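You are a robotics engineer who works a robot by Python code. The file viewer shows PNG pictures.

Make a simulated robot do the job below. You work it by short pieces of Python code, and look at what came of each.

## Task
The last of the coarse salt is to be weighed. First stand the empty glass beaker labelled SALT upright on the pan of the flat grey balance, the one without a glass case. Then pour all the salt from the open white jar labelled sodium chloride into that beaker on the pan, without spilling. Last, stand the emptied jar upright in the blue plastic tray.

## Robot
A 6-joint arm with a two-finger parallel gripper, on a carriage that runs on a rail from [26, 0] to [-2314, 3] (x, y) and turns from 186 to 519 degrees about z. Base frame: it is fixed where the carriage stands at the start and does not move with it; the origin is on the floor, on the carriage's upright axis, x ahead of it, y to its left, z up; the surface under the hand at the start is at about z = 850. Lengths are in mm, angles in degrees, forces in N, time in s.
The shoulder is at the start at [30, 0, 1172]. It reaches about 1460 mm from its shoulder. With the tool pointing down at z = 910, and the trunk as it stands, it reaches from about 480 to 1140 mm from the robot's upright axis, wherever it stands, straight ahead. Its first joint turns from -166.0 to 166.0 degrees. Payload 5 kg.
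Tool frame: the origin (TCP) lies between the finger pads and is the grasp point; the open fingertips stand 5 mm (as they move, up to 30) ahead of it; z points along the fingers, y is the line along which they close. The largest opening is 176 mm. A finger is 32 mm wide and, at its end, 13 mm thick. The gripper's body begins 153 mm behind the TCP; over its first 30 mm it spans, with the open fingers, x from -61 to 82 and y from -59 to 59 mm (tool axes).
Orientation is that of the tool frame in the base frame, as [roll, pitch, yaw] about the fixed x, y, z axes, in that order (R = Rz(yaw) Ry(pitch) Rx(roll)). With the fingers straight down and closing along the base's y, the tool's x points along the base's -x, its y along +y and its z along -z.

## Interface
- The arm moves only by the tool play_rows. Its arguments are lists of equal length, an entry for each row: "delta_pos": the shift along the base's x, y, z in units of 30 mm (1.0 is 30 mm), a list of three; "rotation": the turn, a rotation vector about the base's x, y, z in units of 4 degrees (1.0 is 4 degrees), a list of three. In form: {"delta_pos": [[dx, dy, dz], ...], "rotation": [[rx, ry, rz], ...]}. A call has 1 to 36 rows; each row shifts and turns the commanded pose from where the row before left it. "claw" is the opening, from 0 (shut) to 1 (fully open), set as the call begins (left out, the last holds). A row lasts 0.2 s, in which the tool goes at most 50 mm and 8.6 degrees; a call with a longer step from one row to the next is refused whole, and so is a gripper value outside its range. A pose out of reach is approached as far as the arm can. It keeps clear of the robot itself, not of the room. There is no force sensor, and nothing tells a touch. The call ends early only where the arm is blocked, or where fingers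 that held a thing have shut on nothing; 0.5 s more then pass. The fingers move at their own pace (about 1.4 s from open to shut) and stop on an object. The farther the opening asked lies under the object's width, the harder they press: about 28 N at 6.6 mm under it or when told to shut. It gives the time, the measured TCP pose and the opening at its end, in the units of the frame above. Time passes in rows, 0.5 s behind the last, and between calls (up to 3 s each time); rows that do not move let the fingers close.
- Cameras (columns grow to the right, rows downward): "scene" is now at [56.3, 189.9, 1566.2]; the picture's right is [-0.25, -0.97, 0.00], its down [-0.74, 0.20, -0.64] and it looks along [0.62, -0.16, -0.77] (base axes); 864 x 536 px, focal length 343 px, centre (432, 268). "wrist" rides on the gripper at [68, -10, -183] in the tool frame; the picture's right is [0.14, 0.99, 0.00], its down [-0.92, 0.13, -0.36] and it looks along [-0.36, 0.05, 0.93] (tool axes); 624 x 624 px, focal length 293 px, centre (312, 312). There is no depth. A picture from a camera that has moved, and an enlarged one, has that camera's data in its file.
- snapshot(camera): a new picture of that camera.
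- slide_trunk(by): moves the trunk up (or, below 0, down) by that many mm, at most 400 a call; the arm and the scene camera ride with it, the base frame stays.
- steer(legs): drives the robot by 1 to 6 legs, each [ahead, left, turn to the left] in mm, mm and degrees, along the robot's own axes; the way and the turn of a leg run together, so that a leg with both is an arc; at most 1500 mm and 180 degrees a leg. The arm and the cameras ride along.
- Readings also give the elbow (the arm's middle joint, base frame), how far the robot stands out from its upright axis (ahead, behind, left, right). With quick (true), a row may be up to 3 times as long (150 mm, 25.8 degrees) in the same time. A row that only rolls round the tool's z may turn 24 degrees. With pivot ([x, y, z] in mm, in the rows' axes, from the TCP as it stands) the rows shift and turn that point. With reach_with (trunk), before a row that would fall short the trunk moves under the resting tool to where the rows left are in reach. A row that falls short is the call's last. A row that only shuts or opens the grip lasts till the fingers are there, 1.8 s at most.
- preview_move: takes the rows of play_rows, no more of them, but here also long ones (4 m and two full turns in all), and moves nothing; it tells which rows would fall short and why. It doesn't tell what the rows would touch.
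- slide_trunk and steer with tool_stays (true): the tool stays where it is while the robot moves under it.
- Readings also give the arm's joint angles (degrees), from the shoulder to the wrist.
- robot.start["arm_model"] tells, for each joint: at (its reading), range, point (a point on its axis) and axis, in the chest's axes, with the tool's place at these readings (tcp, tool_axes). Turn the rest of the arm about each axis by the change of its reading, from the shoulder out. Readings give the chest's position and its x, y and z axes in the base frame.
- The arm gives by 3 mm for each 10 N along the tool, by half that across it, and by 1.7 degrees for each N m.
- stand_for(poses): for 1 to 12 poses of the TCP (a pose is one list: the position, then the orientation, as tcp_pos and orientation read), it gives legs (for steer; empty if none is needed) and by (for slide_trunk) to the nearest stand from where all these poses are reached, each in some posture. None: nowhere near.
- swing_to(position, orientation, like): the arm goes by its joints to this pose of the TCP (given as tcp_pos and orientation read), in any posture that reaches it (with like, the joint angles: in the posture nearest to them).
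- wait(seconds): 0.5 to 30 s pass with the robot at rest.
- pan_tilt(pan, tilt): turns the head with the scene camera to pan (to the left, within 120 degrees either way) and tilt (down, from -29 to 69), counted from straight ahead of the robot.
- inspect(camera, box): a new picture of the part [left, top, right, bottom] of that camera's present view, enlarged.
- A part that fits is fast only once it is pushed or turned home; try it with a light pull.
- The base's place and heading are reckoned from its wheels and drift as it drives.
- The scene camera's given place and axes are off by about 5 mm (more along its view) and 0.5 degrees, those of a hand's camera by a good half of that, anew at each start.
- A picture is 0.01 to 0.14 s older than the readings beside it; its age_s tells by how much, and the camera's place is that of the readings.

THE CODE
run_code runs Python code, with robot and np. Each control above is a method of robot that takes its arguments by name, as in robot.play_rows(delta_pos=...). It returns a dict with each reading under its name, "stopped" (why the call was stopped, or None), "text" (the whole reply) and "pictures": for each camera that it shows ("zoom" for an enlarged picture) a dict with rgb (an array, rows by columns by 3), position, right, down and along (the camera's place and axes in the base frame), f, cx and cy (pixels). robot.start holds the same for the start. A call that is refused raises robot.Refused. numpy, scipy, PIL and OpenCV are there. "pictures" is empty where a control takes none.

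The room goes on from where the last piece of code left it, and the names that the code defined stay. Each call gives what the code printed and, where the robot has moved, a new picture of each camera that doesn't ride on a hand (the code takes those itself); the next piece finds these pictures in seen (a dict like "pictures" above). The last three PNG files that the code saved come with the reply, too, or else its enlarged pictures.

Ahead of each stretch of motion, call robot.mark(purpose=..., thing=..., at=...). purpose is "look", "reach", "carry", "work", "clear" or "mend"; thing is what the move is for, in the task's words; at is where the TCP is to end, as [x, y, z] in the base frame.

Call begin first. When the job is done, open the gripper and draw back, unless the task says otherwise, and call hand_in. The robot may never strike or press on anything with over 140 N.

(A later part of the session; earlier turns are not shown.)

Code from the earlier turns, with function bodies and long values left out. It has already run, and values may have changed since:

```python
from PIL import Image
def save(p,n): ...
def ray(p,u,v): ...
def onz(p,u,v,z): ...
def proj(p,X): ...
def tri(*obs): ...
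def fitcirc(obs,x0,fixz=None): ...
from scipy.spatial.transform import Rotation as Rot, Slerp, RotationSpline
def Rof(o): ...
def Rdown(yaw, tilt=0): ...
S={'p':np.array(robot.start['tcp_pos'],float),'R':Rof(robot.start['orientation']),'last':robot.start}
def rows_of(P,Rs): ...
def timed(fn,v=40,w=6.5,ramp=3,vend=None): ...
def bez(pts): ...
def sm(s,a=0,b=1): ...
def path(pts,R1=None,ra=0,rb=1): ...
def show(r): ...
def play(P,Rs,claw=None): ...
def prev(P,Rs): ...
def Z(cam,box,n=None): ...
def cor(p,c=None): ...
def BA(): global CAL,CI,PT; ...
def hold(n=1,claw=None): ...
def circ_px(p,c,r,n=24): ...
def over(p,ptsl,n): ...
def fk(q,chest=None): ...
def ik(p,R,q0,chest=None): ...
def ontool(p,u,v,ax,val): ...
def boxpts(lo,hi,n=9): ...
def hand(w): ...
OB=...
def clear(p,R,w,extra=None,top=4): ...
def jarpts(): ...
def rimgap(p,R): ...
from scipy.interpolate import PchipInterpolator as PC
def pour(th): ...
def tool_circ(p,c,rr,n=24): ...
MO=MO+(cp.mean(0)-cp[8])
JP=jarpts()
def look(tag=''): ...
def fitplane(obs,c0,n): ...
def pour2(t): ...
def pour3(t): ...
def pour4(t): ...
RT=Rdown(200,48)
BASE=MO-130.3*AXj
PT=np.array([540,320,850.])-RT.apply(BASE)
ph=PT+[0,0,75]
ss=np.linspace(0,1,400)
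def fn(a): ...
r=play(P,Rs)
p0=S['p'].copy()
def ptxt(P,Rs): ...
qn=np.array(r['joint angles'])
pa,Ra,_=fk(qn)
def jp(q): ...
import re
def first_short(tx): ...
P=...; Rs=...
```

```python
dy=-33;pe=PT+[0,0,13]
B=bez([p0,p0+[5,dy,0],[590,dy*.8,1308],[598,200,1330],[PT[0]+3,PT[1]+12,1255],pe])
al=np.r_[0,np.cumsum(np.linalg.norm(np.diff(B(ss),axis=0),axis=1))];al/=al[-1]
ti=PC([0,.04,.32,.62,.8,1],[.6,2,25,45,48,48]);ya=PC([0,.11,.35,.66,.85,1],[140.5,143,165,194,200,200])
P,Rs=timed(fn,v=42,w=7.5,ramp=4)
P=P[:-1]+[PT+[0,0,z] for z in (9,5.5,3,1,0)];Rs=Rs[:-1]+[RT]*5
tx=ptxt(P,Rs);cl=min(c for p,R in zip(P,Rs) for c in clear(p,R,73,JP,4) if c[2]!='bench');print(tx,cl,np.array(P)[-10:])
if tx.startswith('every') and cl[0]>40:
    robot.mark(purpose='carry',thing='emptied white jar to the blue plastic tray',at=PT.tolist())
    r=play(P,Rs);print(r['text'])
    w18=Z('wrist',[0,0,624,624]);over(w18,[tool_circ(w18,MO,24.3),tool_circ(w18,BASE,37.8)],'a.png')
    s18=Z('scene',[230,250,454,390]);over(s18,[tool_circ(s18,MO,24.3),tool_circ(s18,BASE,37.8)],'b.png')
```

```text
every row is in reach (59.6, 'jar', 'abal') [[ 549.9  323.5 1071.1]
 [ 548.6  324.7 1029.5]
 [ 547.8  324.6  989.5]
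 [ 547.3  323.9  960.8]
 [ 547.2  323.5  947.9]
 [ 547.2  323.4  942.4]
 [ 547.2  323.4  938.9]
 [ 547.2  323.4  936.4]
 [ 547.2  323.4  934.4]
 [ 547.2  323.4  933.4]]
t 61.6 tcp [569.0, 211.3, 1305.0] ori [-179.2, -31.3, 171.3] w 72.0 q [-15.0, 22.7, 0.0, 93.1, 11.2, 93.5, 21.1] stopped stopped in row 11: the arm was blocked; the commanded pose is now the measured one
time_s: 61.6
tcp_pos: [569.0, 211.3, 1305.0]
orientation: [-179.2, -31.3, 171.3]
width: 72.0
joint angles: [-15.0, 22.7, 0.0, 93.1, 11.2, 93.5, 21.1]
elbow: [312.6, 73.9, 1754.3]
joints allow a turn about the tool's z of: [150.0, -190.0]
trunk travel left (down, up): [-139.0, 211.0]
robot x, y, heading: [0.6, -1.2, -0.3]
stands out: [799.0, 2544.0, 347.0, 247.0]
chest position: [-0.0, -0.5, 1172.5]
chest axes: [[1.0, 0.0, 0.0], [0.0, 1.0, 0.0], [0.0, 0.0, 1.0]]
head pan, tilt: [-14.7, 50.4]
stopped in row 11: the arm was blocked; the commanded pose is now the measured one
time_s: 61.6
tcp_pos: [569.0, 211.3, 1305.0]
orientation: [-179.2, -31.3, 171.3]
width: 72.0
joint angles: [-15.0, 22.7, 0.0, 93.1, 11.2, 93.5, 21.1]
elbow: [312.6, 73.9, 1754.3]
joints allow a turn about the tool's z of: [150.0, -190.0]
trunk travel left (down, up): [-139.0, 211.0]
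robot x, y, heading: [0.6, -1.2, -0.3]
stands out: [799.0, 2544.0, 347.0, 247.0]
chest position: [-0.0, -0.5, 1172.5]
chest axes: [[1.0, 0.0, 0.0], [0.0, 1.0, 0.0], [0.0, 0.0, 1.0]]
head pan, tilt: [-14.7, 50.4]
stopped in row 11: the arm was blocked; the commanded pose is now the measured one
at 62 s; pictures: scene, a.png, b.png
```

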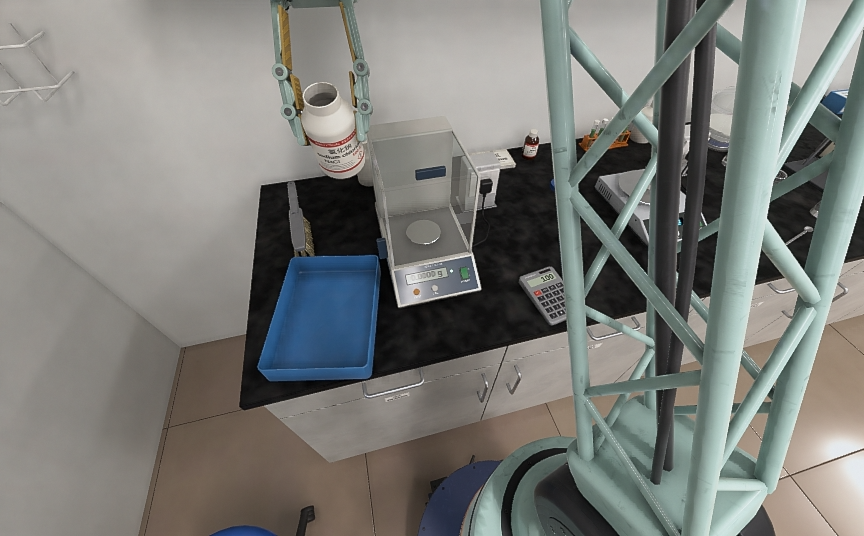

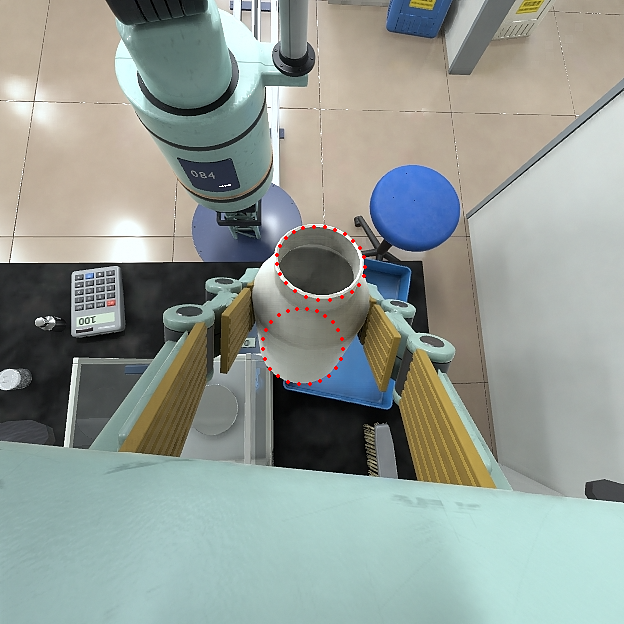

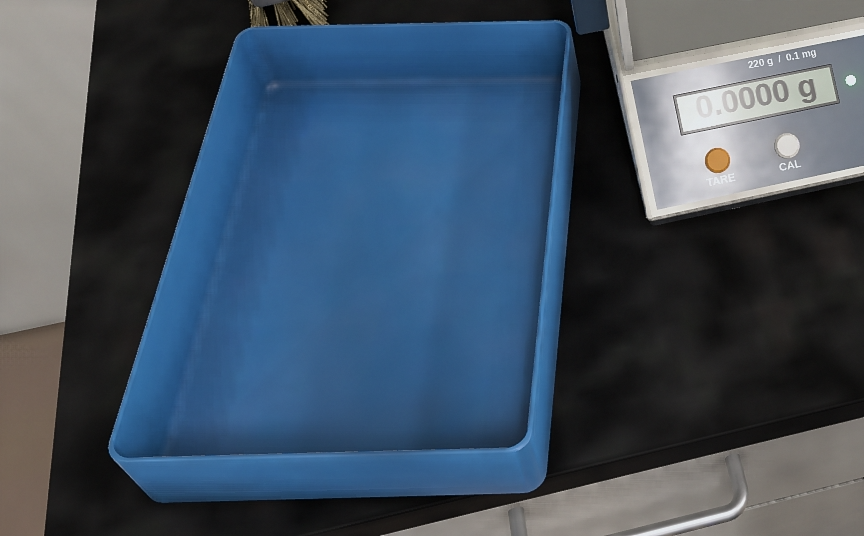

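```python
q=r['joint angles']
for i in range(6,13):
    q,e=ik(P[i],Rs[i],q);print(i+1,P[i],q,fk(q)[2][5])
print('now',fk(r['joint angles'])[2][5])
robot.mark(purpose='look',thing='what blocked the arm above the bench',at=r['tcp_pos'])
r=robot.pan_tilt(pan=-5,tilt=25);S['last']=r;show(r)
s19=Z('scene',[0,0,864,536])
```

```text
7 [ 590.9  128.2 1316. ] [-6.9 17.5  0.  97.1 10.5 85.5 25.6] [ 709.3   81.9 1623.7]
8 [ 588.3  167.3 1312.5] [-10.3  20.4   0.   94.3  11.3  89.8  23.2] [ 733.5  127.2 1609.5]
9 [ 583.1  206.3 1305.2] [-13.8  23.7   0.   91.7  12.   94.   21.1] [ 754.8  177.1 1589. ]
10 [ 576.3  241.2 1292.1] [-17.2  27.    0.   89.5  12.2  97.5  18.8] [ 771.3  228.7 1561.8]
11 [ 568.9  271.2 1267.8] [-20.5  30.6   0.   88.1  11.6  99.8  16. ] [ 783.   280.6 1522.7]
12 [ 562.5  293.  1233.1] [-23.3  34.2   0.   87.5  10.4 100.5  12.9] [ 789.1  326.2 1474.9]
13 [ 557.8  306.8 1194.2] [-25.4  37.3   0.   87.8   9.   99.5  10.4] [ 789.1  359.4 1428. ]
now [ 740.2  189.8 1590.2]
t 62.9 tcp [569.2, 211.2, 1304.9] ori [-179.1, -31.4, 171.3] w 72.0 q [-15.0, 22.7, 0.0, 93.1, 11.2, 93.7, 21.1] stopped None
at 63 s; pictures: scene, 197_zoom.png
```

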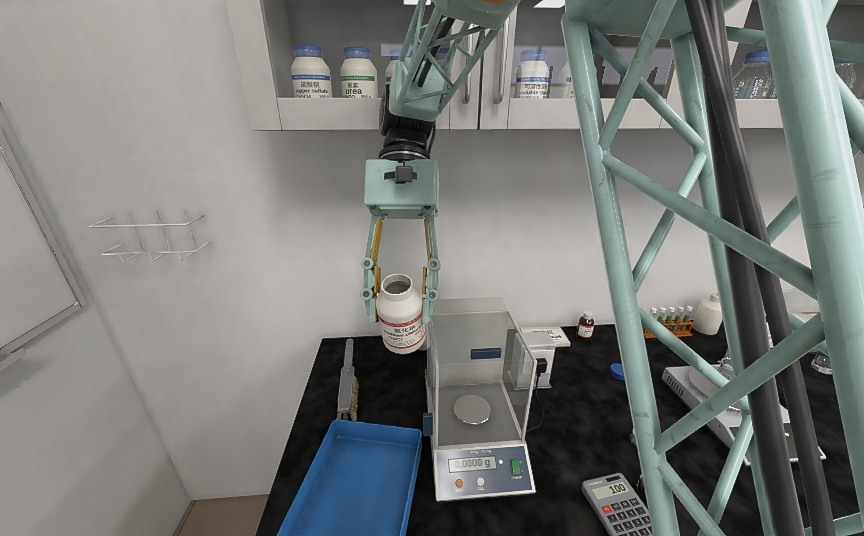

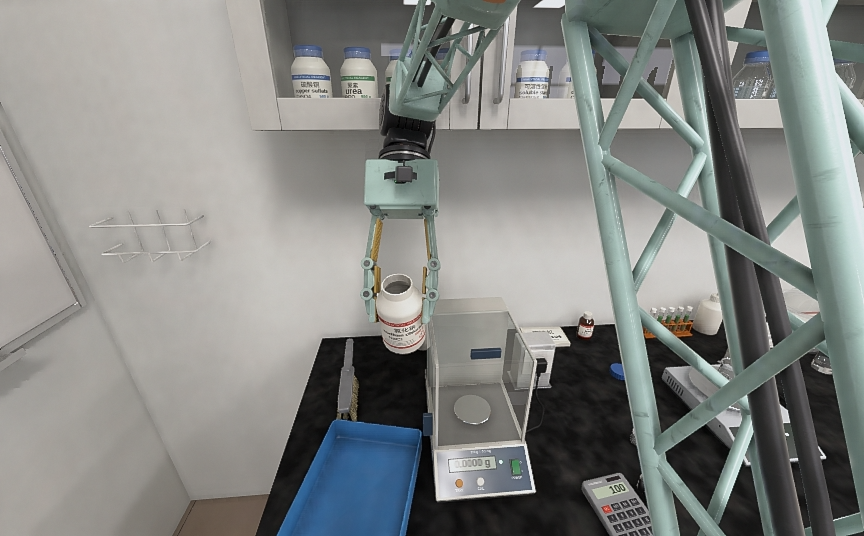

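```python
s19a=Z('scene',[230,0,560,205],'a.png')
def onx(p,u,v,x):
    o,d=ray(cor(p),u,v);return o+d*(x-o[0])/d[0]
print([onx(s19,u,v,800) for u,v in [(253,130),(480,129),(466,102),(497,102),(780,128)]])
OB['cab']=([795,-2000,1510],[1122,520,2300]);OB['handles']=([755,-20,1570],[800,80,1800])
def armclear(q):
    J=fk(q)[2];a,b=J[5],J[4];d=(b-a)/np.linalg.norm(b-a);X=a+np.outer(np.linspace(0,460,24),d);out=[]
    for on in ('cab','handles','abal'):
        lo,hi=OB[on];dd=np.maximum(np.array(lo)-X,X-np.array(hi));out.append(round(float(np.linalg.norm(np.maximum(dd,0),axis=1).min()-60)))
    return out
p0=S['p'].copy();Rn=S['R'];RT=Rdown(200,48);PT=np.array([520,325,850.])-RT.apply(BASE);pe=PT+[0,0,13]
B=bez([p0,p0+[-45,15,-2],[495,300,1270],[PT[0]-10,PT[1],1130],pe])
al=np.r_[0,np.cumsum(np.linalg.norm(np.diff(B(ss),axis=0),axis=1))];al/=al[-1]
rv=(RT*Rn.inv()).as_rotvec()
def fn(a): return B(np.interp(a,al,ss)),Rot.from_rotvec(rv*sm(a,.1,.75))*Rn
P,Rs=timed(fn,v=32,w=6,ramp=4)
P=P[:-1]+[PT+[0,0,z] for z in (9,5.5,3,1,0)];Rs=Rs[:-1]+[RT]*5
q=r['joint angles'];print(armclear(q))
for p,R in zip(P,Rs):
    q,e=ik(p,R,q);print(p,q[:2],fk(q)[2][5],armclear(q),clear(p,R,73,JP,2))
print(ptxt(P,Rs))
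fine=[fn(a) for a in np.linspace(0,.5,37)[1:]];print(ptxt([a for a,b in fine],[b for a,b in fine]))
```

```text
[array([ 800. ,  477.6, 1560.7]), array([ 800. ,   43.8, 1560.5]), array([ 800. ,   73.8, 1608.5]), array([ 800. ,   13.5, 1608.6]), array([ 800. , -601.1, 1559.5])]
[-5, 50, 374]
[ 567.9  211.7 1304.9] [-15.   22.7] [ 739.6  190.2 1589.5] [-5, 51, 374] [(-14.4, 'wrist', 'cab'), (37.5, 'flange', 'cab')]
[ 559.1  215.2 1304.3] [-15.5  22.1] [ 730.8  193.7 1588.8] [4, 56, 373] [(-5.6, 'wrist', 'cab'), (46.3, 'flange', 'cab')]
[ 541.1  225.8 1300.7] [-16.7  21. ] [ 712.8  204.3 1585.2] [22, 71, 370] [(12.4, 'wrist', 'cab'), (62.3, 'wrist', 'handles')]
[ 522.4  245.7 1289.8] [-18.7  20.6] [ 695.2  225.3 1573.7] [40, 97, 361] [(30.0, 'wrist', 'cab'), (74.4, 'jar', 'abal')]
[ 511.9  267.6 1271.2] [-21.   21.9] [ 691.   253.6 1551.5] [44, 126, 343] [(34.1, 'wrist', 'cab'), (80.7, 'jar', 'abal')]
[ 508.   286.3 1247.2] [-23.   24.4] [ 697.2  283.3 1521.2] [38, 152, 321] [(27.8, 'wrist', 'cab'), (90.8, 'jar', 'abal')]
[ 507.9  300.2 1219.8] [-24.7  27.6] [ 708.5  312.  1485.4] [30, 173, 297] [(20.6, 'wrist', 'cab'), (100.7, 'fing', 'abal')]
[ 509.6  309.6 1190.6] [-26.1  31.1] [ 721.   338.6 1446.3] [38, 191, 273] [(27.9, 'wrist', 'cab'), (90.8, 'fing', 'abal')]
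[ 512.   316.  1160.6] [-27.3  34.7] [ 732.3  362.7 1405.9] [59, 207, 253] [(51.7, 'wrist', 'cab'), (87.9, 'fing', 'abal')]
[ 514.5  320.4 1130.2] [-28.4  38. ] [ 741.2  383.6 1365.8] [78, 220, 236] [(84.4, 'wrist', 'cab'), (92.4, 'fing', 'abal')]
[ 517.   323.4 1099.7] [-29.1  41.1] [ 747.5  399.7 1327.6] [95, 230, 223] [(95.9, 'fing', 'abal'), (112.0, 'tip', 'abal')]
[ 519.3  325.5 1069.1] [-29.6  43.7] [ 751.6  409.2 1292.6] [109, 236, 211] [(97.7, 'fing', 'abal'), (113.7, 'tip', 'abal')]
[ 521.5  326.9 1038.5] [-29.6  45.8] [ 754.   411.7 1261.3] [119, 238, 199] [(98.3, 'fing', 'abal'), (108.4, 'jar', 'bench')]
[ 523.6  327.8 1007.8] [-29.6  47.9] [ 756.   412.5 1230.6] [128, 239, 189] [(77.7, 'jar', 'bench'), (98.5, 'fing', 'abal')]
[525.4 328.3 978.2] [-29.6  49.9] [ 757.9  413.  1201.1] [136, 239, 179] [(48.1, 'jar', 'bench'), (98.3, 'fing', 'abal')]
[526.6 328.4 957. ] [-29.6  51.4] [ 759.1  413.1 1179.9] [140, 239, 173] [(26.9, 'jar', 'bench'), (81.4, 'tip', 'bench')]
[527.1 328.4 947.5] [-29.5  52.1] [ 759.6  413.1 1170.4] [141, 239, 171] [(17.4, 'jar', 'bench'), (71.9, 'tip', 'bench')]
[527.2 328.4 942.4] [-29.5  52.4] [ 759.7  413.1 1165.2] [142, 239, 169] [(12.3, 'jar', 'bench'), (66.7, 'tip', 'bench')]
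[527.2 328.4 938.9] [-29.5  52.7] [ 759.7  413.1 1161.7] [143, 239, 168] [(8.8, 'jar', 'bench'), (63.2, 'tip', 'bench')]
[527.2 328.4 936.4] [-29.5  52.8] [ 759.7  413.1 1159.2] [143, 239, 168] [(6.3, 'jar', 'bench'), (60.7, 'tip', 'bench')]
[527.2 328.4 934.4] [-29.5  53. ] [ 759.7  413.1 1157.2] [144, 239, 167] [(4.3, 'jar', 'bench'), (58.7, 'tip', 'bench')]
[527.2 328.4 933.4] [-29.5  53. ] [ 759.7  413.1 1156.2] [144, 239, 167] [(3.3, 'jar', 'bench'), (57.7, 'tip', 'bench')]
every row is in reach
every row is in reach
at 63 s; pictures: scene, a.png
```

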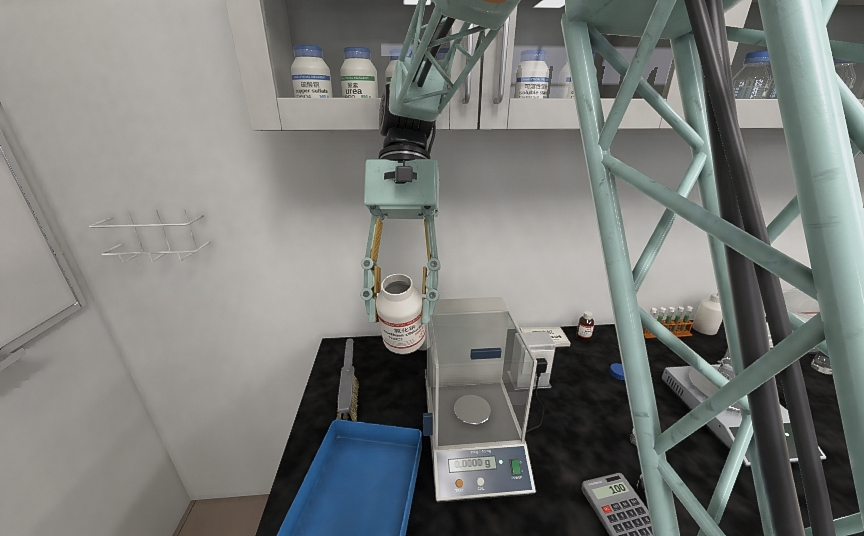

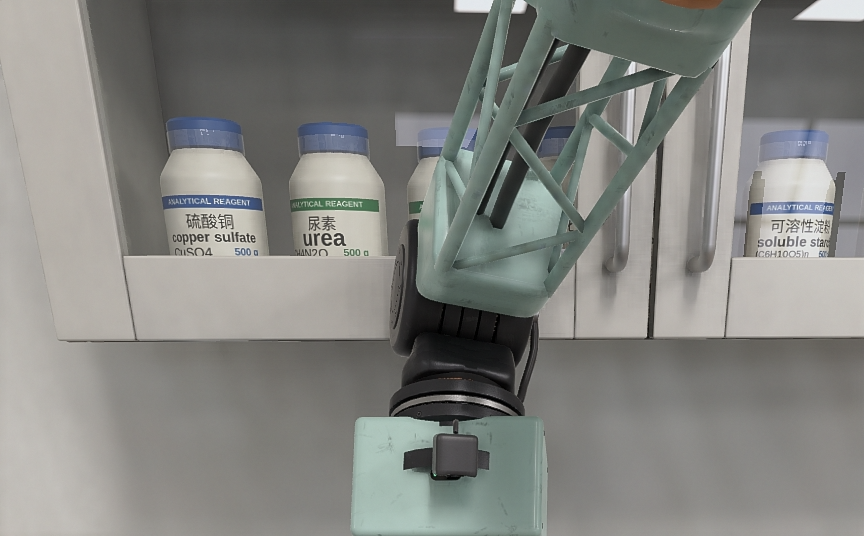

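```python
OB['cab']=([795,-2000,1550],[1122,490,2300])
robot.mark(purpose='mend',thing='emptied white jar to the blue plastic tray',at=PT.tolist())
r=play(P,Rs);print(r['text'][-200:])
w20=Z('wrist',[0,0,624,624]);over(w20,[tool_circ(w20,MO,24.3),tool_circ(w20,BASE,37.8)],'a.png')
s20=Z('scene',[260,410,460,535]);over(s20,[tool_circ(s20,MO,24.3),tool_circ(s20,BASE,37.8)],'b.png')
w20j=Z('wrist',[222,200,402,380],'c.png')
```

```text
t 67.4 tcp [527.0, 328.7, 934.7] ori [-180.0, -48.0, -159.9] w 72.0 q [-29.6, 52.9, 0.0, 94.2, 7.1, 80.6, 5.2] stopped None
, heading: [0.5, -1.2, -0.3]
stands out: [829.0, 2544.0, 479.0, 247.0]
chest position: [-0.0, -0.5, 1172.5]
chest axes: [[1.0, 0.0, 0.0], [0.0, 1.0, 0.0], [0.0, 0.0, 1.0]]
head pan, tilt: [-5.0, 24.9]
at 67 s; pictures: scene, a.png, b.png, c.png
```

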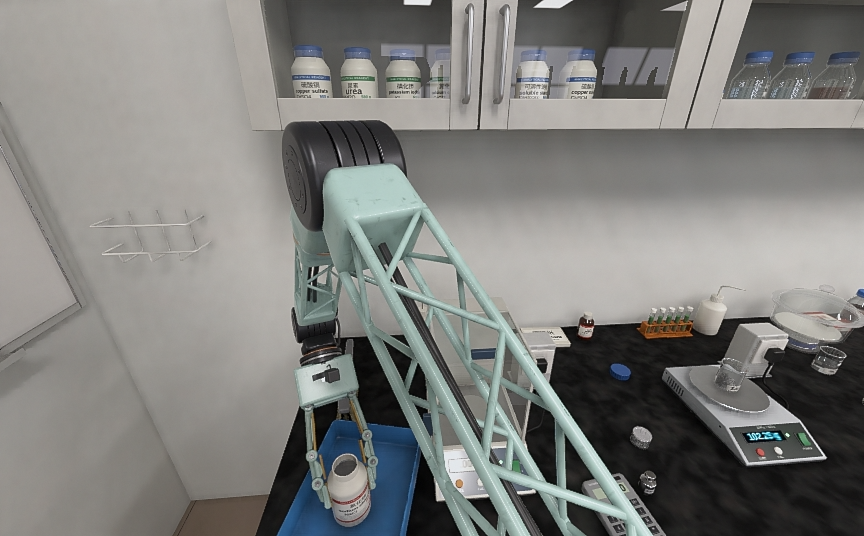

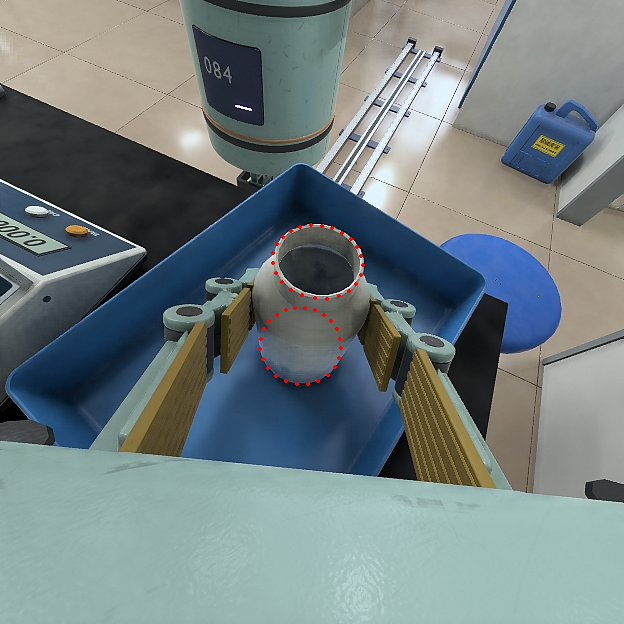

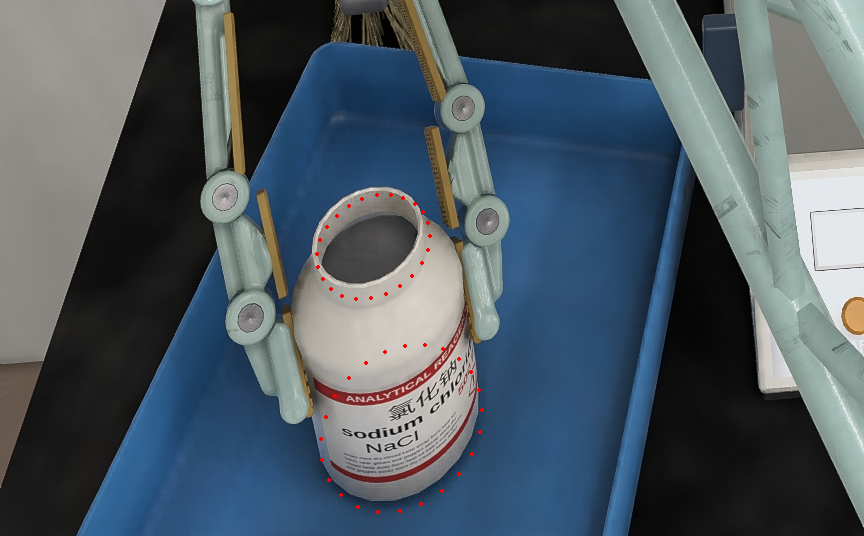

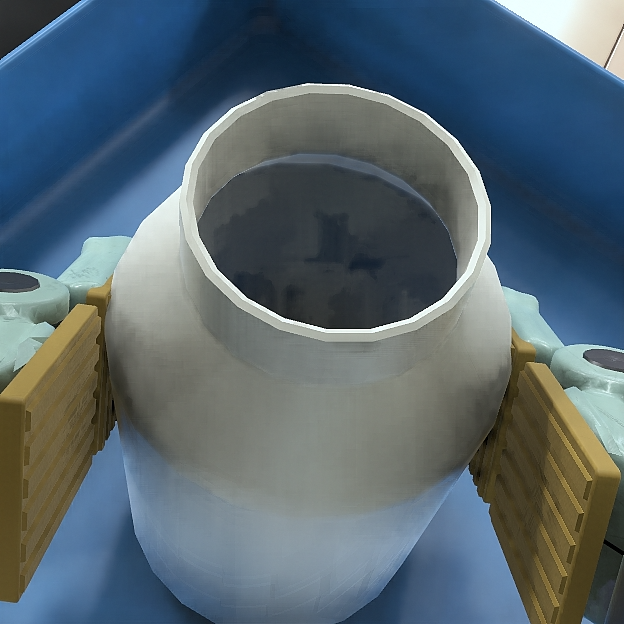

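```python
robot.mark(purpose='carry',thing='emptied white jar to the blue plastic tray',at=(PT-[0,0,2]).tolist())
r=play([PT-[0,0,2]],[RT])
w21j=Z('wrist',[222,200,402,380],'c.png')
```

```text
t 67.9 tcp [526.5, 328.4, 934.3] ori [179.9, -47.9, -159.9] w 71.6 q [-29.6, 52.9, 0.0, 94.4, 7.2, 80.4, 5.1] stopped None
at 68 s; pictures: scene, c.png
```

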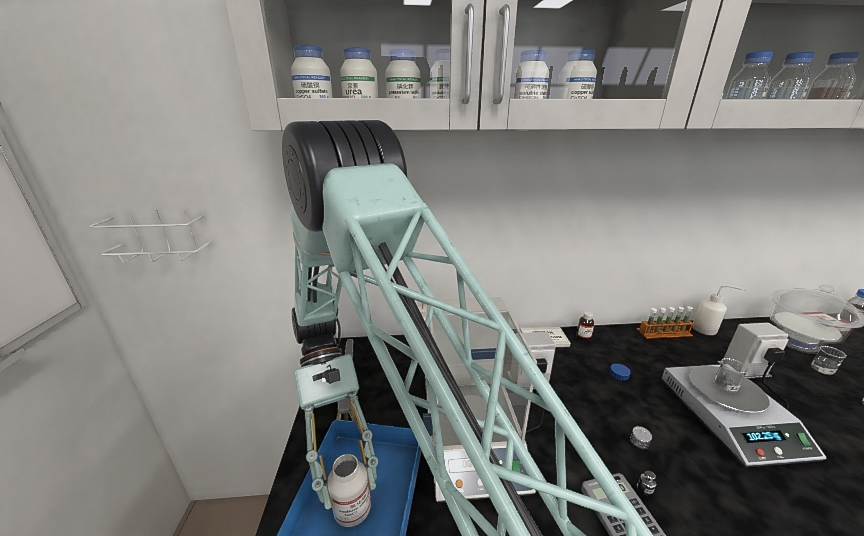

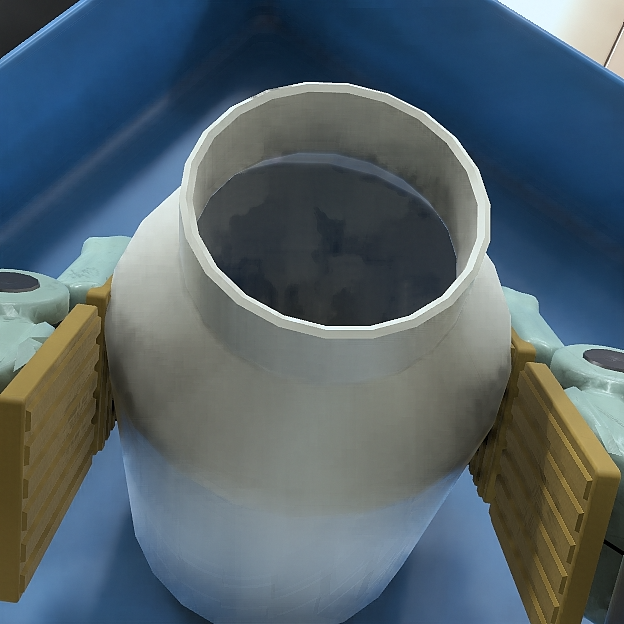

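```python
RE=Rdown(200,30);co=RE.apply([68,-10,-183]);PE=np.array([520-co[0],325-co[1],1100.])
p0=S['p'].copy();zt=RT.apply([0,0,1])
P,Rs=timed(path([p0-30*zt+[0,0,25],p0-25*zt+[0,0,110],PE],RE,.35,1),v=30,w=5,ramp=3)
q=r['joint angles'];ac=[]
for p,R in zip(P,Rs):
    q,e=ik(p,R,q);ac.append(min(min(armclear(q)),clear(p,R,116,None,1)[0][0]))
tx=ptxt(P,Rs);print(PE,tx,ac)
if tx.startswith('every') and min(ac)>40:
    robot.mark(purpose='clear',thing='emptied white jar in the blue plastic tray',at=PE.tolist())
    hold(1,claw=116/176)
    r=play(P,Rs)
    c=proj(cor(Z('wrist',[0,0,624,624],'a.png')),[520,325,940]).astype(int)
    w=Z('wrist',[int(c[0]-45),int(c[1]-45),int(c[0]+45),int(c[1]+45)]);Image.fromarray((255*(w['rgb']/255.)**.6).astype(np.uint8)).save('b.png')
    Z('scene',[610,330,850,480],'c.png')
```

```text
[ 485.9  323.2 1100. ] every row is in reach [57.4, 70.6, 76.5, 77.0, 77.9, 79.2, 81.0, 83.6, 85.3, 85.5]
t 68.9 tcp [526.0, 328.0, 931.9] ori [179.7, -48.0, -159.8] w 115.7 q [-29.6, 53.0, 0.0, 94.3, 7.2, 80.3, 5.0] stopped None
t 71.4 tcp [484.5, 323.5, 1100.0] ori [-179.8, -30.0, -160.1] w 115.7 q [-31.9, 30.8, 0.0, 107.0, 6.0, 71.8, 8.5] stopped None
at 71 s; pictures: scene, a.png, b.png, c.png
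```

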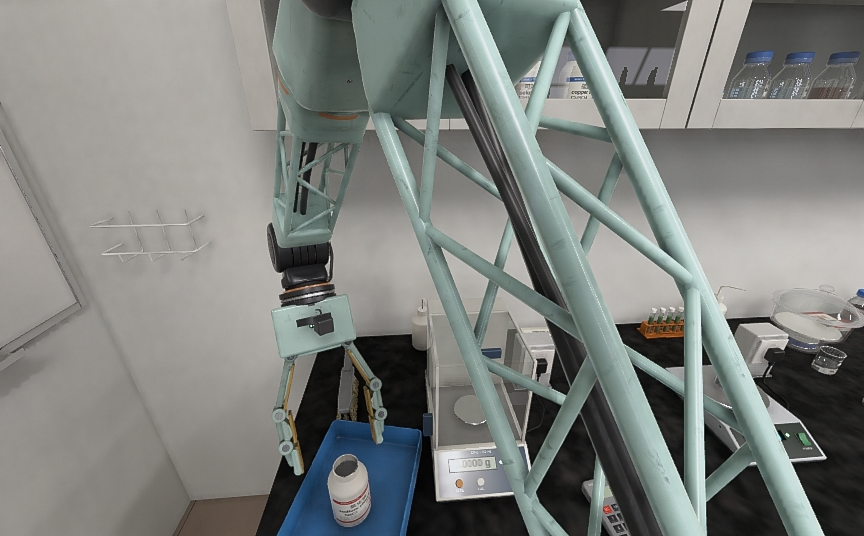

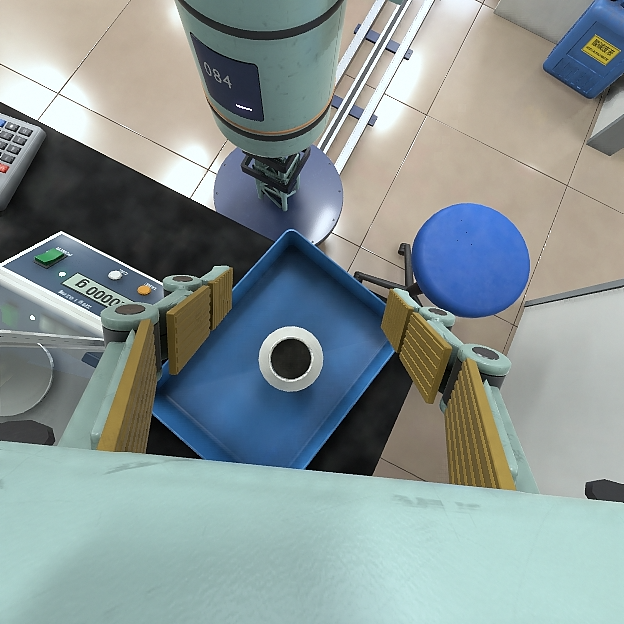

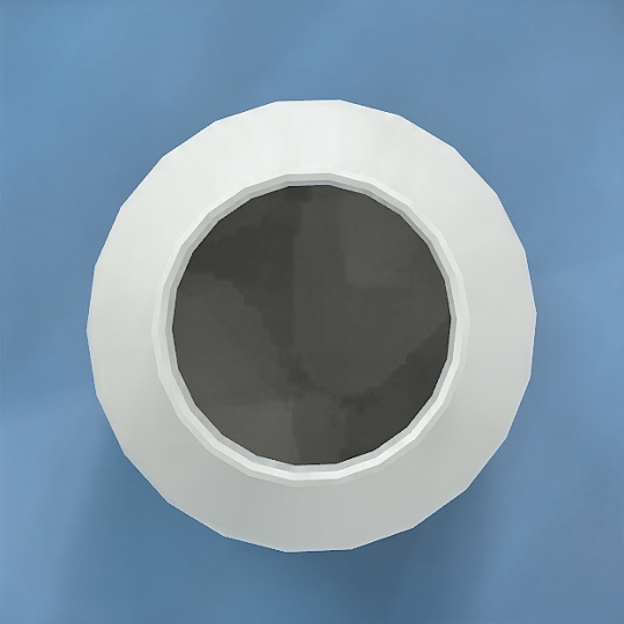

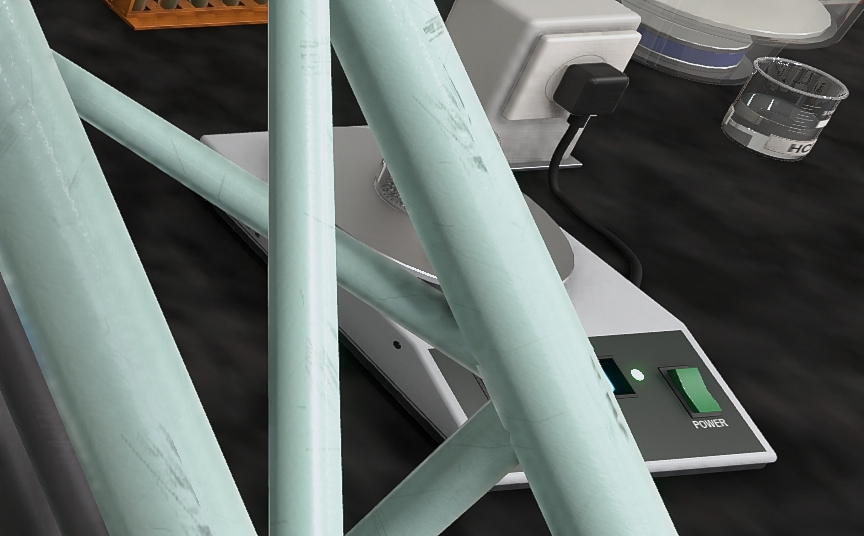

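Request:
hand_in()

```text
Handed in.
```

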